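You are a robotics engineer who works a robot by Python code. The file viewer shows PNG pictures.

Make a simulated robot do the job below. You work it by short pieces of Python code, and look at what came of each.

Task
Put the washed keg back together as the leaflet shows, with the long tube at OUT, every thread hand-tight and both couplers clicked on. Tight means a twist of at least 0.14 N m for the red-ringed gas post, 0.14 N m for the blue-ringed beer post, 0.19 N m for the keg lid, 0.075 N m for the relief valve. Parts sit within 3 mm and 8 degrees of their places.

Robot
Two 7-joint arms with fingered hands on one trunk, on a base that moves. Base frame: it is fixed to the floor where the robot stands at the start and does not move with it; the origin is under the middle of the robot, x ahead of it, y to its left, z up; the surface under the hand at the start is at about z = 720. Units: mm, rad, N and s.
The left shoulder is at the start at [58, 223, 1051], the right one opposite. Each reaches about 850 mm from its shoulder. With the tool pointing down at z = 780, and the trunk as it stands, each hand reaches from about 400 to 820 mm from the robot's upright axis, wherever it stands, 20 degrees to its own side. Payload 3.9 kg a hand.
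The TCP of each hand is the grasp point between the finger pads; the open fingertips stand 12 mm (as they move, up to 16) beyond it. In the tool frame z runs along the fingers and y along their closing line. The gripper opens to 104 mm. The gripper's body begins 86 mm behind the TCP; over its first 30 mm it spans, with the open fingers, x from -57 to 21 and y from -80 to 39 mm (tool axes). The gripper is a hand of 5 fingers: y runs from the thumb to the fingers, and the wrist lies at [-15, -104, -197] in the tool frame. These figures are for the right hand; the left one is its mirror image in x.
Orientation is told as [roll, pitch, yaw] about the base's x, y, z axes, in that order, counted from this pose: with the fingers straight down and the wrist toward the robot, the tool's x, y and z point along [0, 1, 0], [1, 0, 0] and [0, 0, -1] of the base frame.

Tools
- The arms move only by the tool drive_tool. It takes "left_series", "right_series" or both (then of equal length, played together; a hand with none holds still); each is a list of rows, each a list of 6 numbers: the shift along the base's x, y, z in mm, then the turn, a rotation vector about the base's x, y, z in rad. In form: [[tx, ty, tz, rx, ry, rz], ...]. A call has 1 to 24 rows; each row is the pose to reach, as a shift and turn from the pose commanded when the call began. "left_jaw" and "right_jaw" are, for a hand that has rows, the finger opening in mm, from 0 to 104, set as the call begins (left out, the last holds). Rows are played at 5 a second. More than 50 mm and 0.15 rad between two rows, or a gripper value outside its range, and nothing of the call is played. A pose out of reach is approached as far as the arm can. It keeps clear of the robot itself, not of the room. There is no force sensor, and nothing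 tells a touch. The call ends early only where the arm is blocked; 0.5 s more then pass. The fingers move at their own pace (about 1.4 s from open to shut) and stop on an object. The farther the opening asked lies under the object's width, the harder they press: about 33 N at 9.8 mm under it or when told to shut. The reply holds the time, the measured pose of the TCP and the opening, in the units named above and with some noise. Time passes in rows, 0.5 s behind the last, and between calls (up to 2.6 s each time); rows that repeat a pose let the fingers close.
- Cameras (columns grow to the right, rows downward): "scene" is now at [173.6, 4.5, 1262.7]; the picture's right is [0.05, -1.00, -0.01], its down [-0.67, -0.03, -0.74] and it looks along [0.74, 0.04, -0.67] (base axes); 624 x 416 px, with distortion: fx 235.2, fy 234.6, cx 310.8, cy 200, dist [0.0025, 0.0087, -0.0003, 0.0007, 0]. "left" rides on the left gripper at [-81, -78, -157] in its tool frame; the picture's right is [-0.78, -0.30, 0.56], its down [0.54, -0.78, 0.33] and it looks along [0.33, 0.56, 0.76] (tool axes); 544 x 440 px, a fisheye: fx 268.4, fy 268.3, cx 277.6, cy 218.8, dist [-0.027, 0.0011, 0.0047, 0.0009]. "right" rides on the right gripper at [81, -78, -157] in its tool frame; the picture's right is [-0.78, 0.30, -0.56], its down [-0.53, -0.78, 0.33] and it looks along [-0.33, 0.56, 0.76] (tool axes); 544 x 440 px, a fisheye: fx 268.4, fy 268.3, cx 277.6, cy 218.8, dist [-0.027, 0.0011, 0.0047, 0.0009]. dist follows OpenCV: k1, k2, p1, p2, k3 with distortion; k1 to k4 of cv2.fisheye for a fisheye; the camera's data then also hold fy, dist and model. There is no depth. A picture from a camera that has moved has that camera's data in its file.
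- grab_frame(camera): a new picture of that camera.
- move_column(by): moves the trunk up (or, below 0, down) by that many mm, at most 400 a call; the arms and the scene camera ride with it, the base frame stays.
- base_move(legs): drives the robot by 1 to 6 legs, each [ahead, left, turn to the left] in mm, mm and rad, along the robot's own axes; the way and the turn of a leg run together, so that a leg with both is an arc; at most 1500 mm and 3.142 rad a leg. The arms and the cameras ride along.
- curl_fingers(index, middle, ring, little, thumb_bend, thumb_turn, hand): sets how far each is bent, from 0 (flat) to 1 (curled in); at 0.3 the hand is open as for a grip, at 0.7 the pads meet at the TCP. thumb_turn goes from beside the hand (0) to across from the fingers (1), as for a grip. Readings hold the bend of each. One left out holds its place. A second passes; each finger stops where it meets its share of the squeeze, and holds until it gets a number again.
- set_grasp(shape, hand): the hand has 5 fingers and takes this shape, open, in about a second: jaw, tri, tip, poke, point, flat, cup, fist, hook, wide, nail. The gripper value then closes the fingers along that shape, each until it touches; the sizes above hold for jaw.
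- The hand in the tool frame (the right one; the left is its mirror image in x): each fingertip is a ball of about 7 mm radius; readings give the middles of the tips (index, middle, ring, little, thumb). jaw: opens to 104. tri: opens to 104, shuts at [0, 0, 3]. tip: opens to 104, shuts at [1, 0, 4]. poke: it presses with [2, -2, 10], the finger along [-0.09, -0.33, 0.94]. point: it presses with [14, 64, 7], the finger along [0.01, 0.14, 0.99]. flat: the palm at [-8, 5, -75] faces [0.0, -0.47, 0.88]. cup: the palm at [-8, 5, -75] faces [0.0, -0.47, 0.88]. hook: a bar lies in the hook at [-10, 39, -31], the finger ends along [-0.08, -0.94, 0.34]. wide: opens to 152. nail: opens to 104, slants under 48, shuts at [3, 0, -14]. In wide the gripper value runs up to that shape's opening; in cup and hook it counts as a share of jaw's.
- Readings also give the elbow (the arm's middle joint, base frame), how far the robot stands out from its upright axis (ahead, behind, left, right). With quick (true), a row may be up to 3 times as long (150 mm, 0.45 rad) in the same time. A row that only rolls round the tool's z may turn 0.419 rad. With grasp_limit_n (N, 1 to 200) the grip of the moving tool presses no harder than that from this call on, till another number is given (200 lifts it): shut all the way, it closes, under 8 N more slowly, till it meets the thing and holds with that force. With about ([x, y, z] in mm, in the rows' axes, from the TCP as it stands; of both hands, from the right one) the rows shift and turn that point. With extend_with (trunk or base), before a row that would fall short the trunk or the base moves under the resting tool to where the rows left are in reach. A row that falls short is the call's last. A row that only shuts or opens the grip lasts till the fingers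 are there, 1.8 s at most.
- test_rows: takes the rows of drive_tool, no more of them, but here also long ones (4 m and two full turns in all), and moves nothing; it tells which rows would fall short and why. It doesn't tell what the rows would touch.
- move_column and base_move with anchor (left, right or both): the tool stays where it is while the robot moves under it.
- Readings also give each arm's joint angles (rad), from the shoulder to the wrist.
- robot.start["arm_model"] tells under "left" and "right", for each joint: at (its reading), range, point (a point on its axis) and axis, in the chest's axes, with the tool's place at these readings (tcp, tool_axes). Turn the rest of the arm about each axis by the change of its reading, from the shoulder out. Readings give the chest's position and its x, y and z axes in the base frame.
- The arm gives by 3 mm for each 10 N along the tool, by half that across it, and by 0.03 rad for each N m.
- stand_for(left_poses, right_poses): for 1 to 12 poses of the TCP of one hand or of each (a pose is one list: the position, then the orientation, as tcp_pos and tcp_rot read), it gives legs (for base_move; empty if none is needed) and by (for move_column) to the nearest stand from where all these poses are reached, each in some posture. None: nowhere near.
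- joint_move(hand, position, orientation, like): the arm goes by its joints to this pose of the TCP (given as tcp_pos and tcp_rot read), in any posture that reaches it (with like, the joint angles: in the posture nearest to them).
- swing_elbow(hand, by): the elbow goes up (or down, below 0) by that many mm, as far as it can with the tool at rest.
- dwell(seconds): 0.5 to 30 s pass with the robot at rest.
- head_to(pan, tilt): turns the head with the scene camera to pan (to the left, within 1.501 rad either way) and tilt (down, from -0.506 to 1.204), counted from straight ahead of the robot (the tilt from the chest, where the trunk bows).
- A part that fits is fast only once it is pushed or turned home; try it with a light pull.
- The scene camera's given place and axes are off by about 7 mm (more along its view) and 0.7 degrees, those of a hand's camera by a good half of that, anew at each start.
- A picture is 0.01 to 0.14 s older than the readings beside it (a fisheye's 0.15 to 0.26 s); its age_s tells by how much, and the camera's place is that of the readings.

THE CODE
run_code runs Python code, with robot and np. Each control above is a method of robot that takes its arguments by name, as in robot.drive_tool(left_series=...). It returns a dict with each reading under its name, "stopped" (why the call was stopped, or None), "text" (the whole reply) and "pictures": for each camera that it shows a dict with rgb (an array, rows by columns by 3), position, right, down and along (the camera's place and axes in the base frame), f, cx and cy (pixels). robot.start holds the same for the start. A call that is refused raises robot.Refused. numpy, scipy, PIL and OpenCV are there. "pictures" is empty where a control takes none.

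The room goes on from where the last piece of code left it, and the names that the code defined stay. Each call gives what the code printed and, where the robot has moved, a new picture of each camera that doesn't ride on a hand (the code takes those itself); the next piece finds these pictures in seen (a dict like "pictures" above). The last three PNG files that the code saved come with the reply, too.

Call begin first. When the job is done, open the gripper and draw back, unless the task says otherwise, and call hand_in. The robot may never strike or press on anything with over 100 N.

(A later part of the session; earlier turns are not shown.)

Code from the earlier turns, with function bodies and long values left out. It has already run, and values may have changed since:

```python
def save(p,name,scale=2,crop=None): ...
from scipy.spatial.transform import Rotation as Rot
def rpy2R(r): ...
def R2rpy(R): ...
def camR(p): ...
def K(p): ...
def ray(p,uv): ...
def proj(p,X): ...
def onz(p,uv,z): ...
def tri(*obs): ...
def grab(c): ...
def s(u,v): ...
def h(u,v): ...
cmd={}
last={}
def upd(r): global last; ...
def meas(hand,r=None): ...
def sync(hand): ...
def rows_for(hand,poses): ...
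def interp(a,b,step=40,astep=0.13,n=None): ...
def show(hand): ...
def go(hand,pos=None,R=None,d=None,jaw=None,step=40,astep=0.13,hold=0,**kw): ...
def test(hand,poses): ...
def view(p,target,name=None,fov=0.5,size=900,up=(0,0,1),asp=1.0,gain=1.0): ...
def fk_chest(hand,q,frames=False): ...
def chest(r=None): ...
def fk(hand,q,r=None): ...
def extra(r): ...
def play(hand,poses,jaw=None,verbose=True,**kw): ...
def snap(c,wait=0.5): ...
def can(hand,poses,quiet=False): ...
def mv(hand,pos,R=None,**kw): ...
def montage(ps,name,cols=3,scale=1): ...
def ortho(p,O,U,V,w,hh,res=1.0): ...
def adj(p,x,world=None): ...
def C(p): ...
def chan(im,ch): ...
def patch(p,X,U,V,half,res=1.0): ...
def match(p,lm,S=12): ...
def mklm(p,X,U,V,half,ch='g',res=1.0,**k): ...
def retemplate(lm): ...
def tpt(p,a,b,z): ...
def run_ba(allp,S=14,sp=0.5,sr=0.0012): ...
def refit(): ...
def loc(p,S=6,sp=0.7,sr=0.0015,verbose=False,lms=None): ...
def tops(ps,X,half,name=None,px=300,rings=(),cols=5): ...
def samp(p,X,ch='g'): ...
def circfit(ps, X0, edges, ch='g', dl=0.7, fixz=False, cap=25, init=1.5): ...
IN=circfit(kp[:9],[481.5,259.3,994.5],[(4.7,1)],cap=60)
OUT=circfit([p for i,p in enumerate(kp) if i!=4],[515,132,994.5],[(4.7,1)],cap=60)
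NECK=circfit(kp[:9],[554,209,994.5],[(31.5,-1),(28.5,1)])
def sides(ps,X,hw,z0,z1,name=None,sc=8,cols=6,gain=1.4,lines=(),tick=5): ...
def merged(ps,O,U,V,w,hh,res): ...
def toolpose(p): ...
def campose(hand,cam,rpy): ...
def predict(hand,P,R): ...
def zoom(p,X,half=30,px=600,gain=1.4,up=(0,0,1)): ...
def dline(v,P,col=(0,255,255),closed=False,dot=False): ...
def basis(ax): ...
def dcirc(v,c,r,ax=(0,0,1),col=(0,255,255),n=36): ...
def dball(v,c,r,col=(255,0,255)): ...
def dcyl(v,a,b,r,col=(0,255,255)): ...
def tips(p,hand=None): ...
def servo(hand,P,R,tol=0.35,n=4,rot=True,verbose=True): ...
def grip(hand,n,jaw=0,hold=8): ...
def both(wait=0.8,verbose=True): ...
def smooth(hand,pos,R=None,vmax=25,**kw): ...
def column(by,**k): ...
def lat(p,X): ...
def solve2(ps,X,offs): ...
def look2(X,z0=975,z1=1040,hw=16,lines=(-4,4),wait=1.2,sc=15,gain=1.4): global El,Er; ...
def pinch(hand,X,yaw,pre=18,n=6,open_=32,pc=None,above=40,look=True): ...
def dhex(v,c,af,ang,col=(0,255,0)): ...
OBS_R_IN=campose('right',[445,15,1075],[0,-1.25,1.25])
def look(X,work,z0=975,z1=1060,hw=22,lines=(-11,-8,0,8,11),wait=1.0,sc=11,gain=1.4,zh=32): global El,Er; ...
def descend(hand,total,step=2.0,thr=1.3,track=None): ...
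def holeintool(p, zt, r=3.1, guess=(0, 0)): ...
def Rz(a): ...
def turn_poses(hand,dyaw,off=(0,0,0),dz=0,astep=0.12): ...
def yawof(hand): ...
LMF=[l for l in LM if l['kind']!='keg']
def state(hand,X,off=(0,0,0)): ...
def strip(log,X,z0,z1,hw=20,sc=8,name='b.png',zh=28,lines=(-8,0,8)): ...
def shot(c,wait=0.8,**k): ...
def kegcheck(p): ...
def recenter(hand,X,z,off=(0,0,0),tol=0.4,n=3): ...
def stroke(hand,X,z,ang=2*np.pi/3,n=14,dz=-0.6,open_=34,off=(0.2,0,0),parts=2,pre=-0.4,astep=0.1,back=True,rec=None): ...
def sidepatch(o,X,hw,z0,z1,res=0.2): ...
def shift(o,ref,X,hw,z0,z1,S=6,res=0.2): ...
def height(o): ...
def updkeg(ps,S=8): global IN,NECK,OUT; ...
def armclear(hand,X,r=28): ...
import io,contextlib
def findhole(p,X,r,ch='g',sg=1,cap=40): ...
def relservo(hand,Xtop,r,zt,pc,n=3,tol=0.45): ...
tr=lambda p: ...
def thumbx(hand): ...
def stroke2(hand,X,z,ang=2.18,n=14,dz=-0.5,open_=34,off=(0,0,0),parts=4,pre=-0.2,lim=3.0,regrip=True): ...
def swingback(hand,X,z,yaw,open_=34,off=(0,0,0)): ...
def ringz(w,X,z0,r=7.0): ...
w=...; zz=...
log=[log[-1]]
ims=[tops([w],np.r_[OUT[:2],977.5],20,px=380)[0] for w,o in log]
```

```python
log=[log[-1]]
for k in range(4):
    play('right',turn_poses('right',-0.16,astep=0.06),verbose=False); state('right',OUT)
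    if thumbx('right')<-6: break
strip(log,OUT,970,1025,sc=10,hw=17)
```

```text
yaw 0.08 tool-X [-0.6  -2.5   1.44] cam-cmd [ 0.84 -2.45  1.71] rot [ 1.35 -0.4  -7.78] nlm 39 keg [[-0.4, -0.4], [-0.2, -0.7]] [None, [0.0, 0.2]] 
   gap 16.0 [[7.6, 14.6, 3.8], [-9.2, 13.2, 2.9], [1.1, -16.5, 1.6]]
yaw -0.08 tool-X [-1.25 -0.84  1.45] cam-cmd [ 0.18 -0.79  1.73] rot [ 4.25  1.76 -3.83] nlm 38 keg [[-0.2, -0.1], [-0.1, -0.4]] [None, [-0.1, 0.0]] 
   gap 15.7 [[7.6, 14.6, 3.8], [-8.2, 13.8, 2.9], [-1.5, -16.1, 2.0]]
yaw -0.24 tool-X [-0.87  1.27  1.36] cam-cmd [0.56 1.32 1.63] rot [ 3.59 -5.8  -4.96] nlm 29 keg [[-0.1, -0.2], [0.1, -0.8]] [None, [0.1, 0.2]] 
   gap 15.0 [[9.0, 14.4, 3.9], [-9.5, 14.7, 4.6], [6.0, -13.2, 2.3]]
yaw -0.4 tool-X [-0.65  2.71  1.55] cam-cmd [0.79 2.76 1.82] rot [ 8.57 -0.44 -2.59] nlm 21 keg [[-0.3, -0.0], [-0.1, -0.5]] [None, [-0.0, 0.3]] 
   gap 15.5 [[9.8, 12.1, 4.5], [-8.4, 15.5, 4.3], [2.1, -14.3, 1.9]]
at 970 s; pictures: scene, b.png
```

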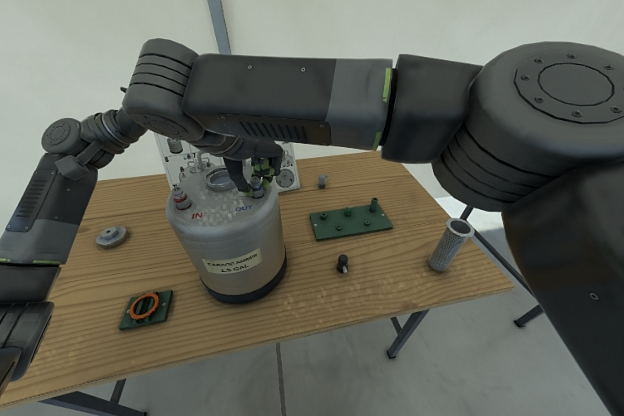

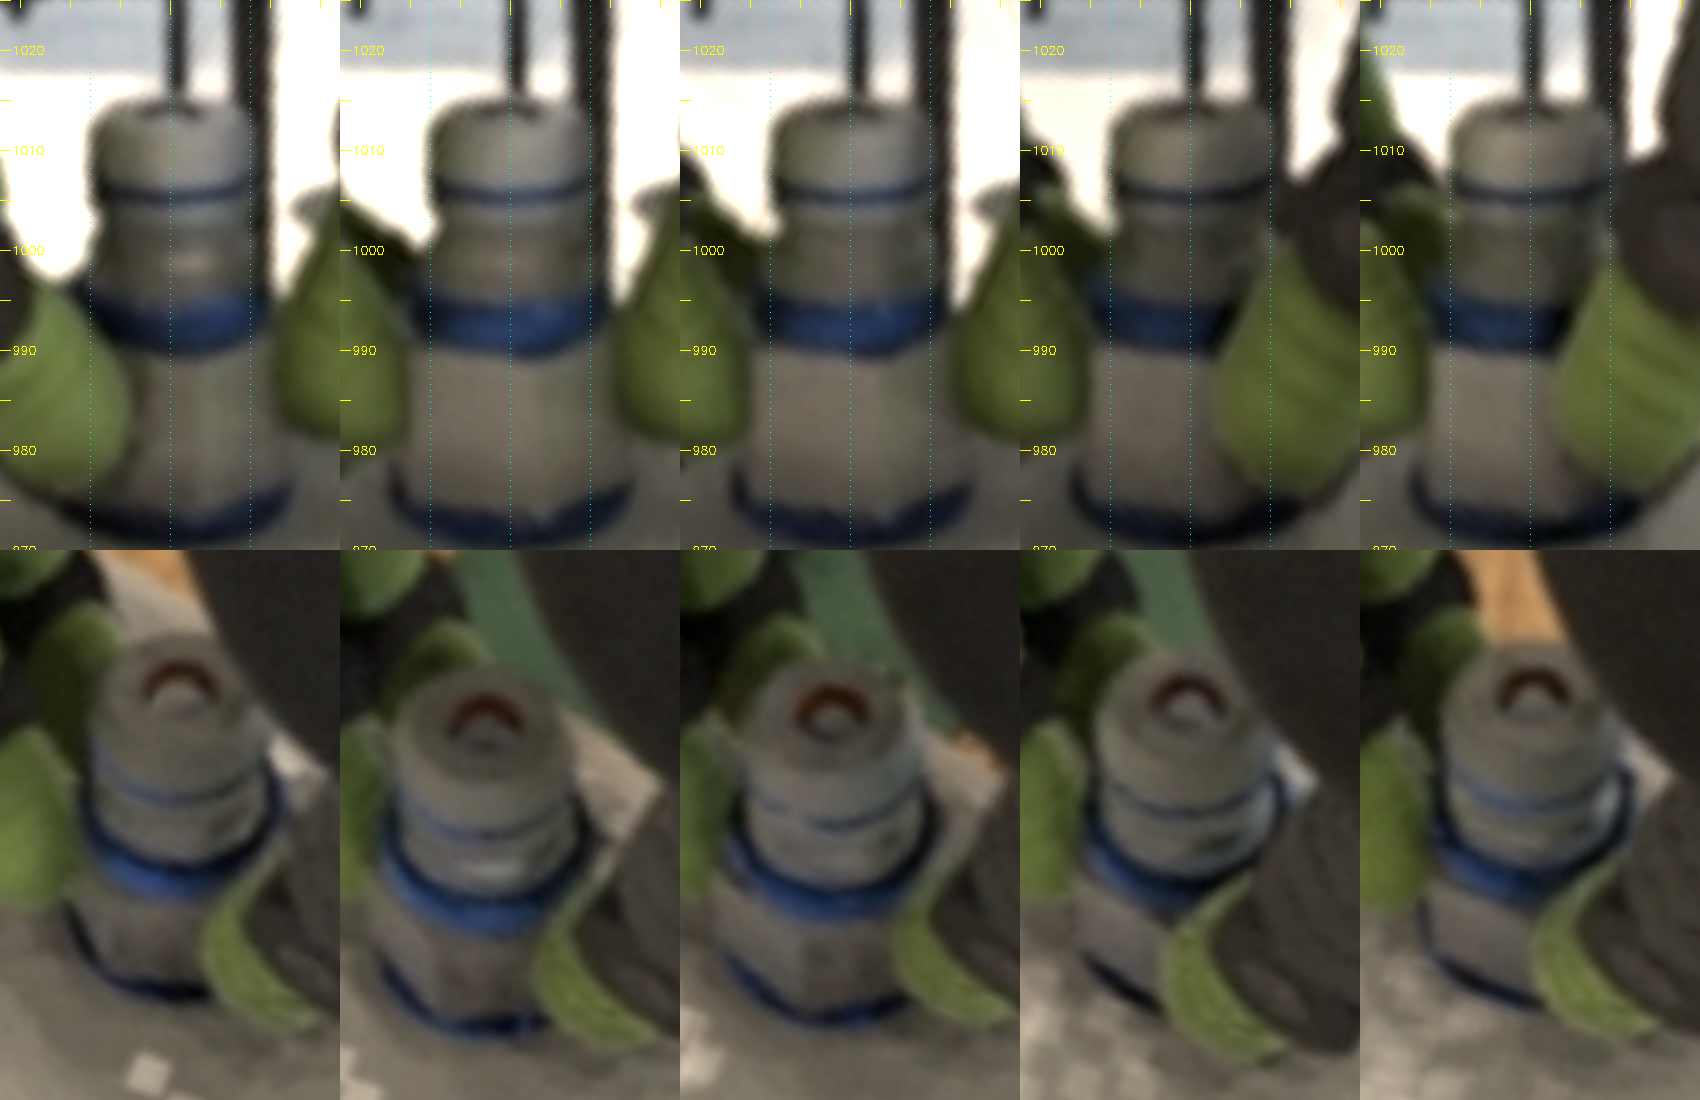

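```python
def release_measure(hand,open_=34):
    a=[shot(hand,0.6) for i in range(2)]; go(hand,jaw=open_,hold=4,verbose=False); b=[shot(hand,0.6) for i in range(2)]
    Pa,Ra=toolpose(a[-1]); Pb,Rb=toolpose(b[-1]); rv=Rot.from_matrix(Ra@Rb.T).as_rotvec()*1000
    print('spring-back pos',Pa-Pb,'rot mrad',rv,'=> twist N m',round(rv[2]/30,3),'repeat',Rot.from_matrix(toolpose(b[0])[1]@Rb.T).as_rotvec()*1000)
    return a[-1],b[-1]
release_measure('right')
def hexfit(p,X,z,af=22,guess=None,name=None):
    # angle of the corners from the bottom outline of the hex
    best=[]
    cam=np.arctan2(*(p['position']-X)[[1,0]])
    for a in np.radians(np.arange(0,60,0.5)):
        A=a+np.arange(7)*np.pi/3; r=af/2/np.cos(np.pi/6); pts=np.r_[X[:2],z]+r*np.c_[np.cos(A),np.sin(A),0*A]; S=[];N=[]
        for i in range(6):
            m=A[i]+np.pi/6
            for t in np.linspace(0.05,0.95,10):
                q=pts[i]*(1-t)+pts[i+1]*t; az=np.arctan2(*(q-X)[[1,0]])
                if abs((az-cam+np.pi)%(2*np.pi)-np.pi)<0.8: S.append(q); N.append([np.cos(m),np.sin(m),0])
        S=np.array(S);N=np.array(N); best.append((samp(p,S-0.7*N)-samp(p,S+0.7*N)).mean())
    return float(np.argmax(best)*0.5),round(max(best),1)
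log=[]
go('right',d=np.r_[(OUT-toolpose(shot('right'))[0])[:2],0],verbose=False)
w,o=swingback('right',OUT,992,0.3); print(hexfit(w,OUT,977.3),hexfit(w,OUT,977.8))
w,o=swingback('right',OUT,992,0.9); print(hexfit(w,OUT,977.3),hexfit(w,OUT,977.8))
ims=[tops([w],np.r_[OUT[:2],977.5],20,px=500)[0] for w,o in log]; montage(ims,'a.png',2)
strip(log,OUT,970,1025,sc=10,hw=17)
```

```text
spring-back pos [1.78 2.22 0.22] rot mrad [ 3.68 -5.93  0.78] => twist N m 0.026 repeat [0.   0.27 0.08]
(37.0, np.float64(4.9)) (42.5, np.float64(7.6))
(0.0, np.float64(7.3)) (59.5, np.float64(13.5))
at 989 s; pictures: scene, a.png, b.png
```

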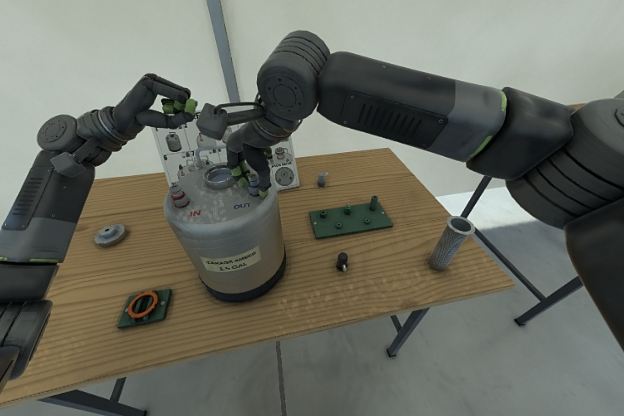

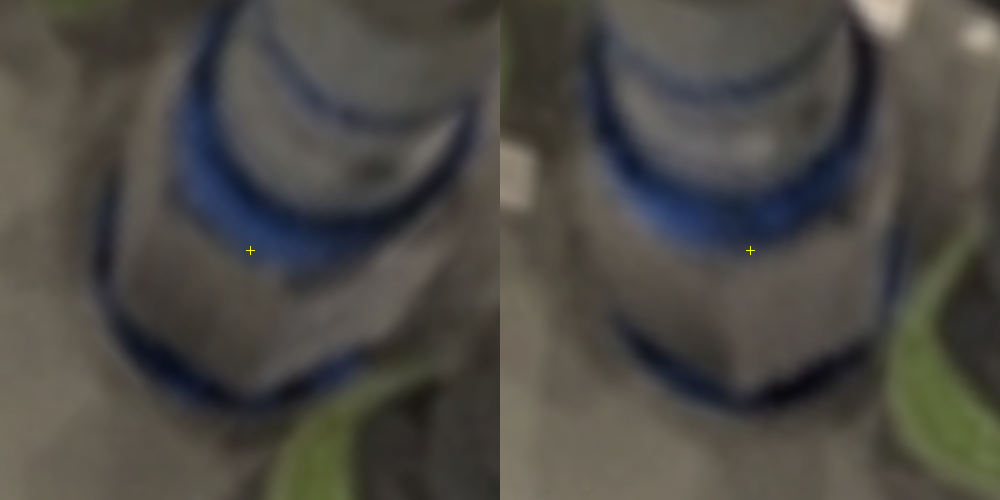

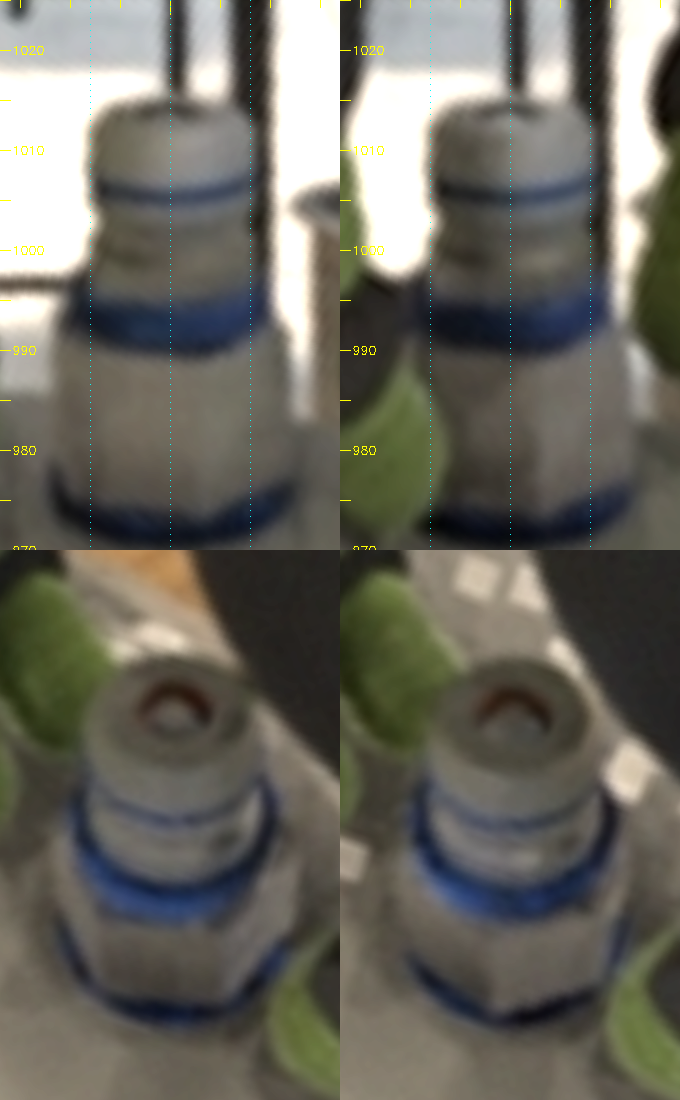

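```python
log=[]
w,o=swingback('right',OUT,992,0.55,off=(0.3,0,0)); W0=w
def rel(hand,w0):
    p=shot(hand,0.5); Pa,Ra=toolpose(p); Pc,Rc=cmd[hand]; return Pa-Pc,Rot.from_matrix(Ra@Rc.T).as_rotvec()*1000
base=rel('right',None); print('base',base)
grip('right',26,hold=6); state('right',OUT)
for k in range(4):
    play('right',turn_poses('right',-0.07,astep=0.035),verbose=False); state('right',OUT)
    if thumbx('right')<-5: break
strip(log,OUT,970,1002,sc=10,hw=15,zh=24)
```

```text
base (array([-0.29,  0.39,  0.69]), array([ 3.29,  4.46, -4.11]))
gap 11.7 [[8.5, 13.6, 4.4], [-7.2, 15.5, 3.7], [-24.7, -5.8, -65.1], [-37.6, -6.3, -70.8], [-0.5, -15.0, 2.3]] [0.65, 0.64, 1.0, 1.0, 0.65, 1.0]
yaw 0.55 tool-X [-0.32 -0.34  0.15] cam-cmd [-1.13  0.46  0.38] rot [ 3.57  4.89 -3.23] nlm 32 keg [[0.6, -0.7], [0.6, -1.0]] [None, [0.0, 0.2]] 
   gap 11.7 [[8.5, 13.6, 4.4], [-7.2, 15.5, 3.7], [-0.5, -15.0, 2.3]]
yaw 0.48 tool-X [-0.69 -0.06  0.29] cam-cmd [-1.5   0.74  0.52] rot [ 2.48  7.76 -2.23] nlm 34 keg [[0.5, -0.6], [0.5, -0.9]] [None, [-0.0, 0.1]] 
   gap 11.6 [[8.9, 13.3, 3.9], [-7.2, 15.5, 3.7], [-0.6, -15.2, 2.6]]
yaw 0.41 tool-X [-0.94  0.71 -0.08] cam-cmd [-1.75  1.51  0.15] rot [3.89 3.24 6.36] nlm 34 keg [[0.3, -0.6], [0.3, -0.9]] [None, [0.0, 0.2]] 
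   gap 11.7 [[8.9, 13.3, 3.9], [-7.0, 16.1, 4.2], [-2.4, -15.4, 2.9]]
yaw 0.34 tool-X [-1.53 -1.99  0.25] cam-cmd [-2.34 -1.19  0.49] rot [-7.41  4.89  6.18] nlm 36 keg [[0.1, -0.5], [0.2, -0.8]] [None, [-0.0, 0.2]] 
   gap 10.7 [[12.2, 13.3, 3.8], [-10.5, 11.6, 2.9], [0.5, -12.8, 3.6]]
yaw 0.27 tool-X [-0.93 -2.63  0.08] cam-cmd [-1.74 -1.83  0.31] rot [-2.04  6.5   2.13] nlm 40 keg [[0.2, -0.6], [0.3, -1.0]] [None, [-0.1, 0.3]] 
   gap 9.5 [[14.9, 9.8, 3.8], [-10.2, 12.2, 2.8], [0.2, -14.4, 2.9]]
at 1004 s; pictures: scene, b.png
```

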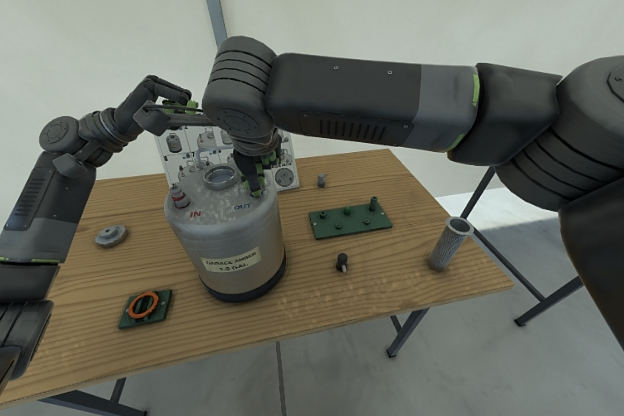

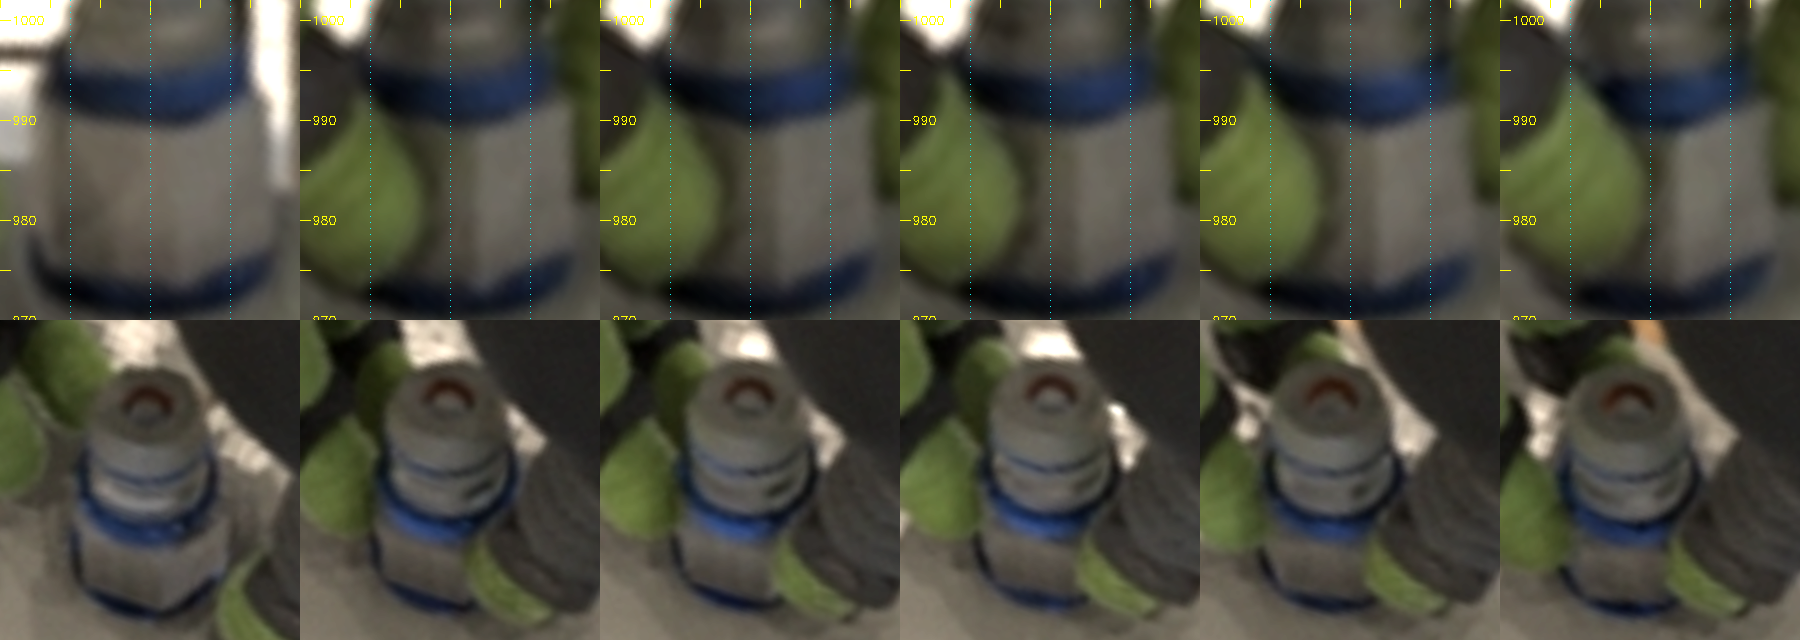

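```python
a,b=release_measure('right')
log=[]; state('right',OUT); strip(log,OUT,970,1022,sc=12,hw=15,zh=24)
```

```text
spring-back pos [-1.27 -2.04 -1.06] rot mrad [-5.45 -0.8   3.29] => twist N m 0.11 repeat [-0.07  0.01  0.08]
yaw 0.27 tool-X [ 0.13 -0.47  0.97] cam-cmd [-0.68  0.33  1.21] rot [ 3.25  7.33 -1.22] nlm 41 keg [[0.2, -0.7], [0.2, -1.0]] [None, [0.0, 0.2]] 
   gap 35.5 [[8.9, 23.9, 3.4], [-8.5, 23.8, 5.0], [1.6, -25.4, 3.0]]
at 1008 s; pictures: scene, b.png
```

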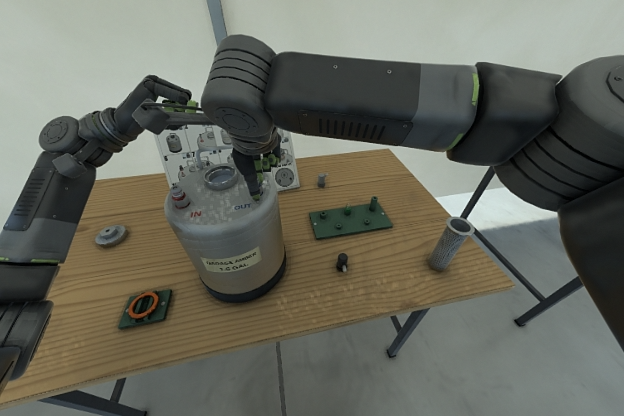

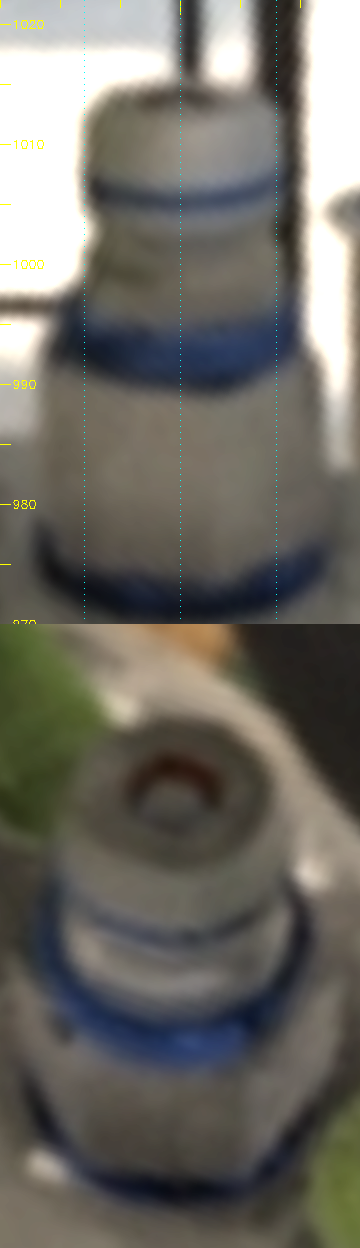

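```python
def twist_test(hand,X,z,yaw,turn,n=26,open_=34,off=(0,0,0),relieve=2):
    swingback(hand,X,z,yaw,open_=open_,off=off)
    b0,_=rel(hand,None)
    grip(hand,n,hold=6)
    def ease():
        for i in range(relieve):
            e,rv=rel(hand,None); d=(e-b0); print('   side',d,'rot',rv,[last[hand+'_fingertips'][i][:2] for i in (0,1,4)])
            if np.linalg.norm(d[:2])<0.7: break
            go(hand,d=np.r_[d[:2],0],verbose=False)
    ease()
    for t in np.atleast_1d(turn):
        play(hand,turn_poses(hand,-t,off,astep=0.035),verbose=False); ease()
    with contextlib.redirect_stdout(io.StringIO()): state(hand,X,off)
    a,b=release_measure(hand,open_)
    Ra=toolpose(a)[1];Rb=toolpose(b)[1]; rv=Rot.from_matrix(Rb.T@Ra).as_rotvec()*1000; print('in tool axes',rv,'side-load corrected twist',round((-rv[2]-0.53*rv[1])/30,3))
    with contextlib.redirect_stdout(io.StringIO()): state(hand,X,off)
log=[]
twist_test('right',OUT,992,0.52,[0.08,0.06])
strip(log,OUT,970,1002,sc=12,hw=15,zh=24)
```

```text
gap 10.5 [[11.0, 10.5, 4.1], [-11.5, 13.7, 4.1], [-24.9, -5.2, -64.3], [-37.5, -4.8, -69.5], [-0.7, -15.0, 2.8]] [0.66, 0.66, 1.0, 1.0, 0.64, 1.0]
   side [-0.56 -0.11 -0.37] rot [ 6.76  1.79 -6.58] [[11.0, 10.5], [-11.5, 13.7], [-0.7, -15.0]]
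   side [-0.3  -0.04 -0.44] rot [ 3.2   0.75 -6.02] [[12.8, 8.1], [-11.1, 13.4], [-2.2, -15.4]]
   side [-0.36 -1.22  0.09] rot [-1.22  0.15 -1.43] [[12.3, 10.1], [-8.2, 14.2], [-0.1, -15.1]]
   side [-0.13 -0.11  0.01] rot [-0.31 -0.42 -0.28] [[12.3, 10.1], [-8.2, 14.2], [-0.1, -15.1]]
spring-back pos [-0.35 -0.56  0.2 ] rot mrad [-0.85 -3.81  7.94] => twist N m 0.265 repeat [-0.04 -0.06 -0.05]
in tool axes [-3.22 -2.2  -7.94] side-load corrected twist 0.303
at 1025 s; pictures: scene, b.png
```

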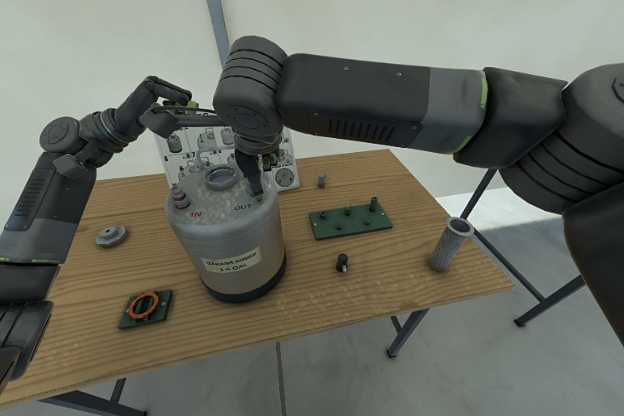

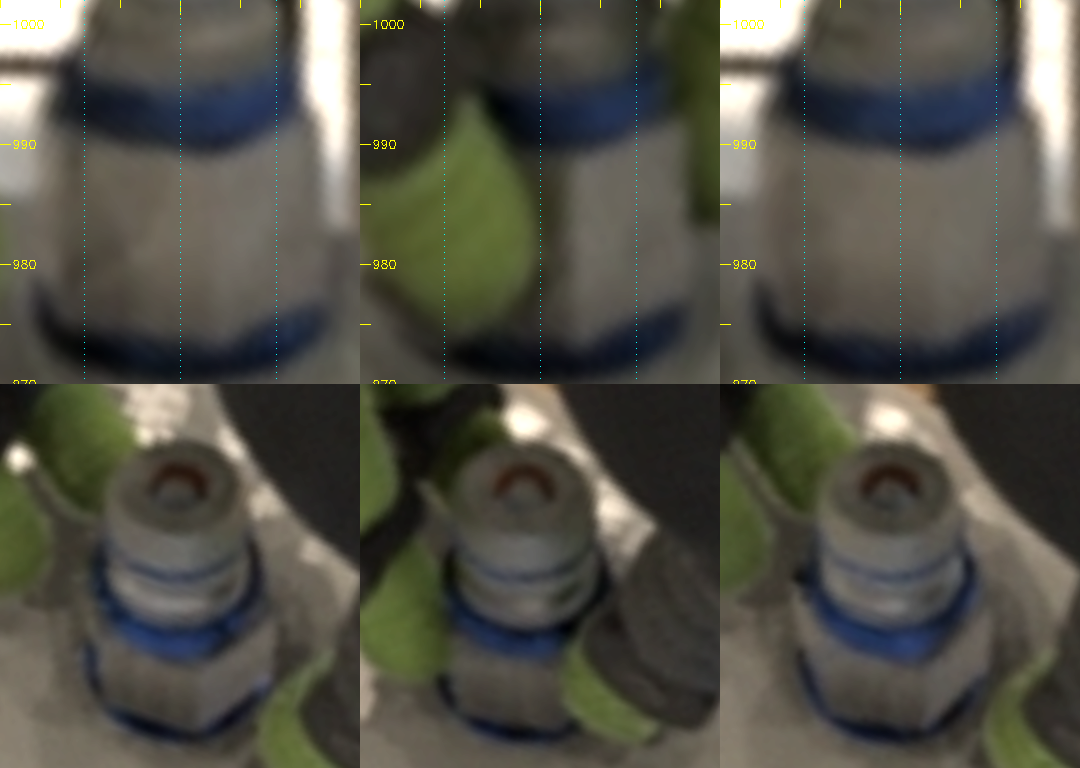

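```python
go('right',d=[0,0,70],step=10,verbose=False); mv('right',[540,0,1110],[0,0,0.4]); Kr=loc(snap('right'),lms=LMF)
mv('left',[560,380,1130],[0,-0.7,-0.8]); mv('left',[500,330,1090],[0,0,-0.1]); 
upd(robot.set_grasp(shape='tri',hand='left')); go('left',jaw=34,hold=3,verbose=False); K2=loc(snap('left'),lms=LMF)
mv('left',[IN[0],IN[1],1060],[0,0,0.2]); K1=loc(snap('left'),lms=LMF)
updkeg([K1,K2,Kr])
upd(robot.set_grasp(shape='fist',hand='right')); mv('right',[540,0,1120],[0,-0.7,0.8]); mv('right',*OBS_R_IN,step=25)
recenter('left',IN,1040); go('left',d=[0,0,-48],step=5,verbose=False); log=[]; recenter('left',IN,992); w,o=state('left',IN)
tops([w],np.r_[IN[:2],977.5],20,'a.png',px=500,cols=1); strip(log,IN,970,1020,sc=12,hw=15,zh=24)
```

```text
right t=1028.1 pos [ 539.4   -0.9 1111.6] rpy [0.007, 0.002, 0.4] err [-0.6 -0.9  1.6] rerr [0.006, 0.005, -0.0] gap 35.8 q [ 2.17  0.35 -1.39  1.47  1.52 -1.47  0.78]
left t=1030.8 pos [ 560.2  380.4 1132.1] rpy [-0.001, -0.7, -0.801] err [0.2 0.4 2.1] rerr [-0.001, 0.001, -0.002] gap 96.1 q [ 1.35  1.16 -0.45  1.39  2.05 -1.19 -0.62]
left t=1033.1 pos [ 498.9  329.4 1092.3] rpy [0.003, 0.002, -0.093] err [-1.1 -0.6  2.3] rerr [0.003, 0.002, 0.007] gap 96.1 q [ 1.8   1.05 -0.86  1.77  1.38 -1.78  0.52]
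left t=1038.7 pos [ 475.4  258.6 1061.1] rpy [0.006, 0.001, 0.202] err [-1.86 -0.55  1.1 ] rerr [0.006, 0.002, 0.002] gap 34.0 q [ 1.92  0.97 -1.1   2.    1.31 -1.86  1.1 ]
keg moved [ 0.24 -0.45] deg 0.06326016500380749 n 6
[477.42 258.72 990.87] [514.98 132.34 990.97] [551.94 212.25 992.11]
right t=1042.8 pos [ 539.7    0.9 1121.7] rpy [0.005, -0.702, 0.801] err [-0.3  0.9  1.7] rerr [0.004, 0.001, 0.004] gap 96.1 q [ 1.88  0.74 -1.27  1.96  1.09 -0.72  0.73]
right t=1044.6 pos [ 573.   158.3 1098.1] rpy [0.013, -1.247, 1.24] err [-0.92  0.69  1.07] rerr [-0.002, 0.005, 0.002] gap 96.1 q [ 1.62  0.35 -1.36  1.5   0.83  0.21  0.64]
recenter e [0.02 0.57 0.34]
recenter e [0.22 0.1  0.05]
yaw 0.2 tool-X [-0.15  0.01  1.03] cam-cmd [-1.06  0.03  1.24] rot [3.75 3.45 0.05] nlm 40 keg [[-0.2, 0.0], [-0.1, -0.1]] [[1.4, 0.2], [1.2, 0.7]] 
   gap 34.0 [[-8.7, 23.9, 3.6], [9.4, 24.3, 3.2], [-0.1, -25.2, 2.9]]
at 1053 s; pictures: scene, a.png, b.png
```

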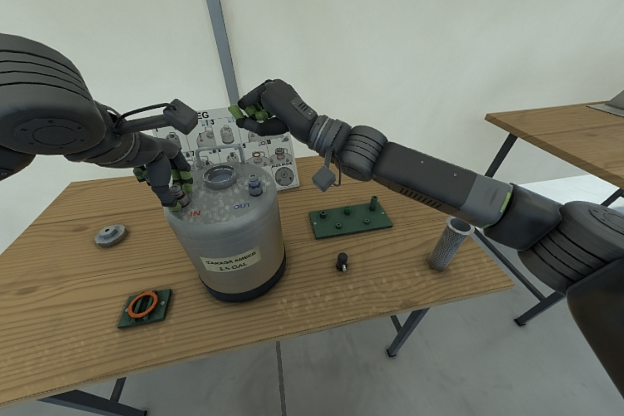

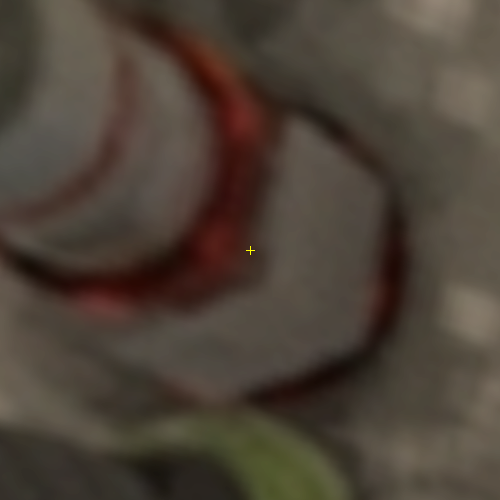

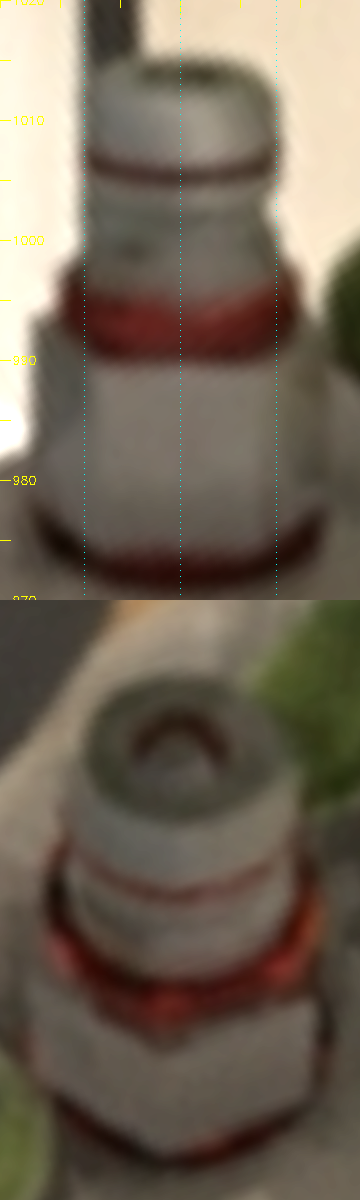

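```python
log=[]
twist_test('left',IN,992,0.38,[0.08,0.06,0.05],off=(0.2,0,0))
strip(log,IN,970,1002,sc=12,hw=15,zh=24)
```

```text
gap 15.2 [[-7.7, 13.8, 3.8], [9.7, 14.9, 4.7], [24.9, -6.5, -64.9], [37.1, -5.2, -70.2], [-0.7, -15.3, 2.2]] [0.65, 0.64, 1.0, 1.0, 0.63, 1.0]
   side [ 0.01 -0.97 -0.28] rot [ 5.03  4.17 -1.63] [[-7.7, 13.8], [9.7, 14.9], [-0.7, -15.3]]
   side [ 0.19 -0.18 -0.2 ] rot [5.79 5.53 0.23] [[-7.7, 13.8], [9.7, 14.9], [1.6, -15.1]]
   side [ 0.13  0.08 -0.45] rot [4.63 3.98 2.75] [[-8.4, 13.2], [7.7, 15.3], [-0.1, -16.4]]
   side [-0.04 -0.31 -0.33] rot [4.61 4.53 5.77] [[-8.4, 13.2], [10.0, 15.4], [-1.1, -14.5]]
   side [-0.17 -0.1  -0.09] rot [4.06 5.5  6.28] [[-7.8, 13.0], [8.6, 14.4], [-0.9, -15.0]]
spring-back pos [-0.02 -1.39 -0.66] rot mrad [-0.49 -0.28 -1.54] => twist N m -0.051 repeat [ 0.02 -0.   -0.07]
in tool axes [-0.19 -0.53  1.54] side-load corrected twist -0.042
at 1074 s; pictures: scene, b.png
```

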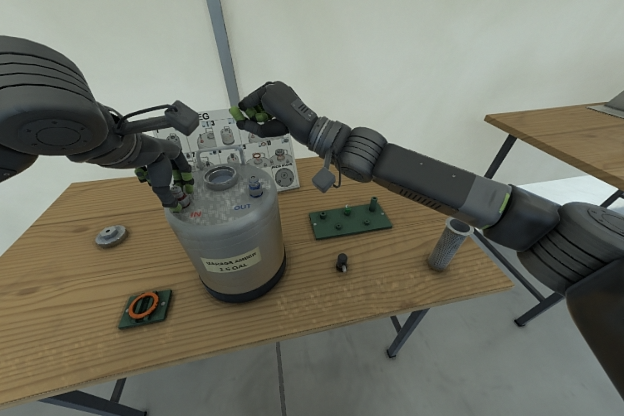

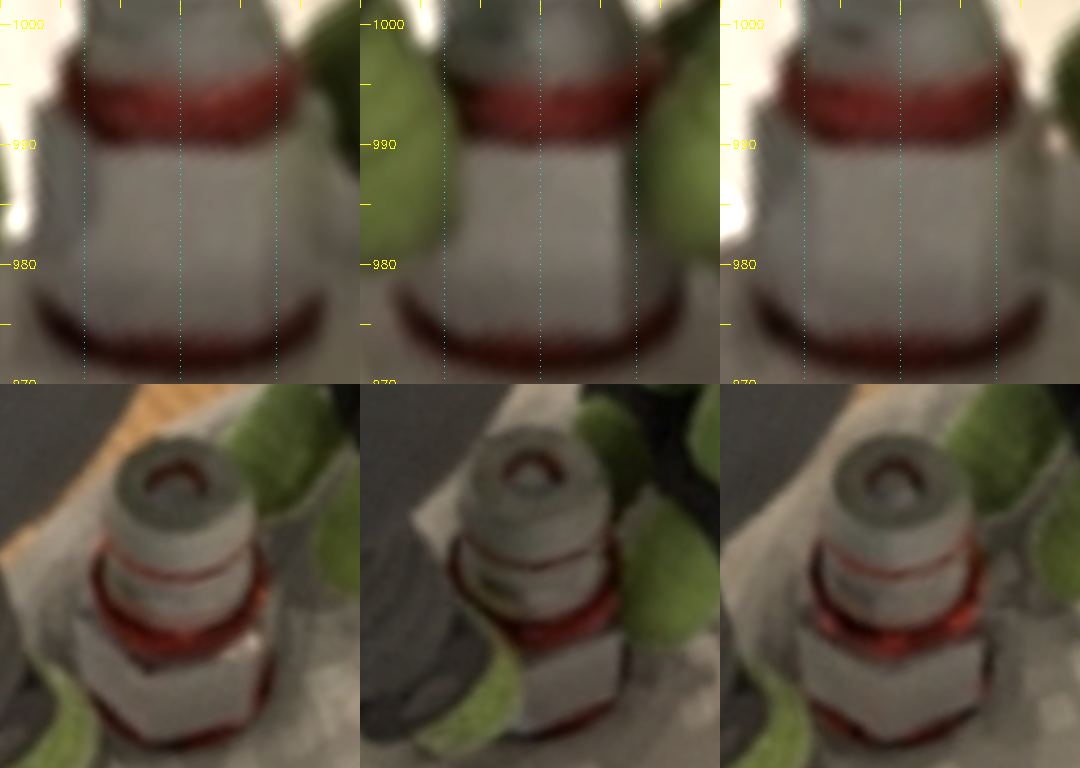

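```python
def twist_test2(hand,X,z,yaw,n=18,open_=34,off=(0,0,0),step=0.07,maxturn=0.6,thumb=-5.5,lag=11,first=0.15,swing=True):
    if swing: swingback(hand,X,z,yaw,open_=open_,off=off)
    b0,r0=rel(hand,None); print('base',b0,r0)
    grip(hand,n,hold=6); x0=thumbx(hand); tot=0
    while tot<maxturn:
        t=first if tot==0 else step
        play(hand,turn_poses(hand,-t,off,astep=0.05),verbose=False); tot+=t
        e,rv=rel(hand,None); d=e-b0; print(f'  turned {np.degrees(tot):.0f} side',d,'rot',rv-r0,[last[hand+'_fingertips'][i][:2] for i in (0,1,4)])
        if np.linalg.norm(d[:2])>1.0: go(hand,d=np.r_[d[:2]*0.8,0],verbose=False)
        if thumbx(hand)-x0<thumb or rv[2]-r0[2]>lag+6: break
    with contextlib.redirect_stdout(io.StringIO()): state(hand,X,off)
    a,b=release_measure(hand,open_)
    Ra=toolpose(a)[1];Rb=toolpose(b)[1]; rv=Rot.from_matrix(Rb.T@Ra).as_rotvec()*1000; print('in tool axes',rv,'side-load corrected twist',round((-rv[2]-0.53*rv[1])/30,3))
    with contextlib.redirect_stdout(io.StringIO()): state(hand,X,off)
log=[]
twist_test2('left',IN,992,0.42,off=(0.2,0,0),maxturn=0.5)
strip(log,IN,970,1002,sc=12,hw=15,zh=24)
```

```text
base [-1.07  0.05  0.67] [8.65 0.95 0.76]
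gap 14.9 [[-8.7, 12.7, 4.0], [10.5, 15.2, 3.6], [24.8, -5.5, -64.6], [36.4, -5.9, -70.5], [0.1, -16.0, 3.3]] [0.64, 0.64, 1.0, 1.0, 0.63, 1.0]
  turned 9 side [ 0.51 -0.71 -0.11] rot [-3.56 -3.24  0.96] [[-8.6, 12.5], [10.3, 15.5], [-0.7, -15.6]]
  turned 13 side [ 0.44 -0.75  0.04] rot [-8.79  1.13  2.75] [[-8.7, 12.3], [9.8, 14.2], [-0.7, -15.6]]
  turned 17 side [ 0.52 -0.6  -0.25] rot [-5.01  2.23  4.43] [[-10.0, 12.5], [7.4, 14.0], [-1.8, -15.9]]
  turned 21 side [ 0.38 -0.93 -0.2 ] rot [-7.31  5.47  7.02] [[-10.5, 11.2], [7.4, 14.0], [-1.8, -15.9]]
  turned 25 side [-0.04 -0.77 -0.12] rot [-2.4   2.03 10.76] [[-9.0, 11.8], [7.4, 14.0], [-1.6, -15.2]]
  turned 29 side [-0.33 -0.99 -0.18] rot [-4.06 -3.73 11.02] [[-10.0, 11.2], [9.7, 13.8], [-1.6, -15.2]]
spring-back pos [-0.34 -0.28 -0.89] rot mrad [-0.27 -0.    8.47] => twist N m 0.282 repeat [0.07 0.03 0.  ]
in tool axes [ 0.02 -0.24 -8.47] side-load corrected twist 0.287
at 1098 s; pictures: scene, b.png
```

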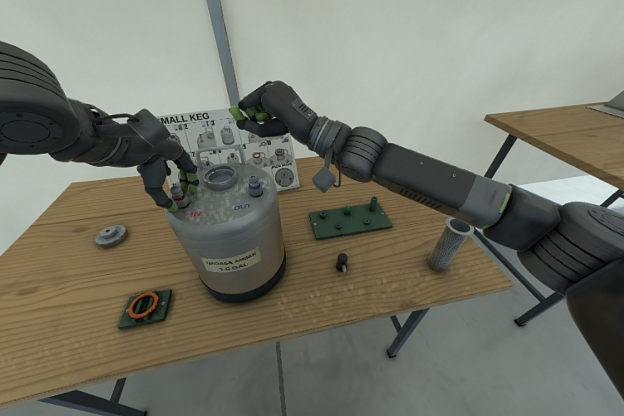

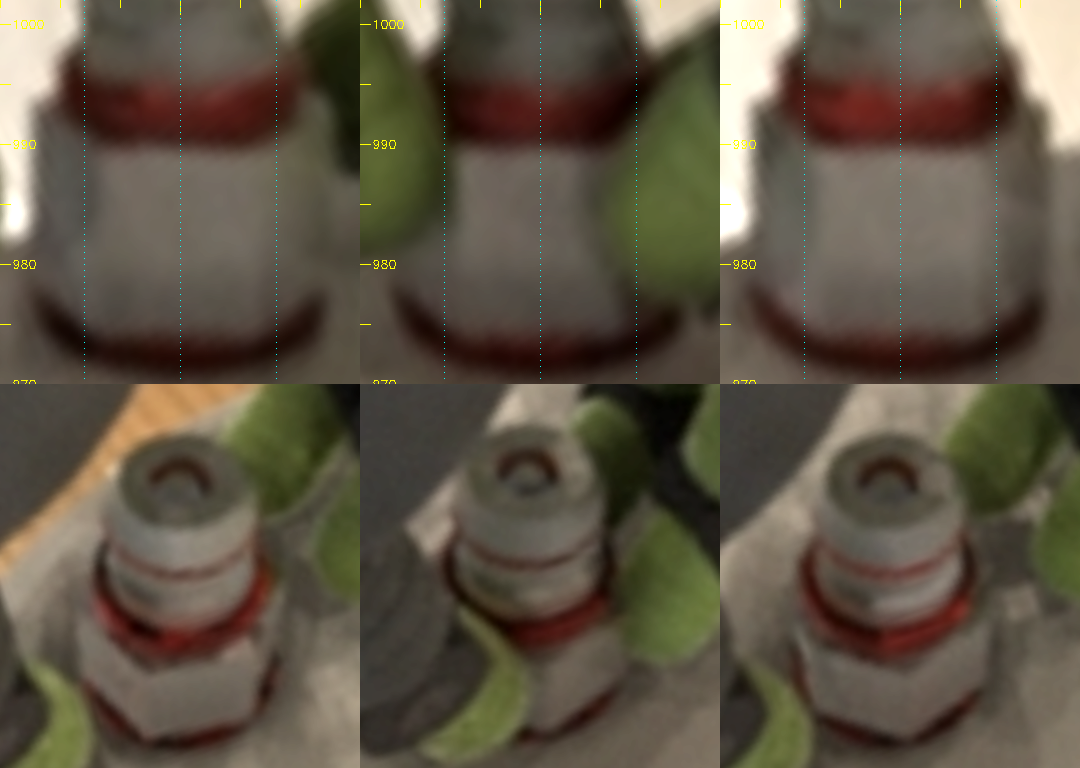

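```python
go('left',d=[0,0,60],step=10,verbose=False)
mv('right',[540,0,1120],[0,-0.7,0.8]); mv('right',[560,-120,1100],[0,0,0.2])
mv('left',[520,290,1050],[0,0,-0.2]); N1=shot('left')
mv('left',[625,300,1075],[0,0,0.0]); N2=shot('left')
mv('left',[540,330,1075],[0,-0.6,-0.6]); N3=shot('left')
NECK=circfit([N1,N2,N3,K1,K2],NECK,[(31.5,-1),(28.3,1)])
ims=tops([N1,N2,N3],NECK,40,px=600); montage(ims,'a.png',3)
ims=sides([N3,N1],NECK,40,945,1025,sc=10,lines=(-31.5,-28.3,28.3,31.5)); montage(ims,'b.png',2)
```

```text
right t=1101.2 pos [ 540.1    0.5 1120.6] rpy [0.008, -0.694, 0.795] err [0.1 0.5 0.6] rerr [-0.0, 0.009, 0.0] gap 96.1 q [ 1.9   0.73 -1.27  1.96  1.1  -0.74  0.73]
right t=1103.3 pos [ 559.5 -118.  1100.1] rpy [0.004, 0.004, 0.202] err [-0.5  2.   0.1] rerr [0.003, 0.005, 0.002] gap 96.1 q [ 2.18  0.6  -1.42  1.56  1.49 -1.52  0.79]
left t=1104.1 pos [ 518.7  291.4 1051.5] rpy [0.003, 0.002, -0.2] err [-1.3  1.4  1.5] rerr [0.003, 0.001, -0.0] gap 35.5 q [ 1.87  1.06 -1.12  1.8   1.44 -1.56  0.52]
left t=1106.6 pos [ 623.9  298.8 1077.3] rpy [0.007, 0.005, -0.0] err [-1.1 -1.2  2.3] rerr [0.007, 0.005, -0.0] gap 35.6 q [ 1.93  0.78 -1.17  1.33  1.25 -1.58  0.49]
left t=1109.6 pos [ 539.8  329.3 1075.8] rpy [0.002, -0.598, -0.598] err [-0.2 -0.7  0.8] rerr [0.002, 0.001, 0.003] gap 35.6 q [ 1.51  1.41 -0.92  1.82  1.89 -0.78 -0.23]
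circ [551.53 212.29 992.33  31.36  28.82] score 0.578
at 1110 s; pictures: scene, a.png, b.png
```

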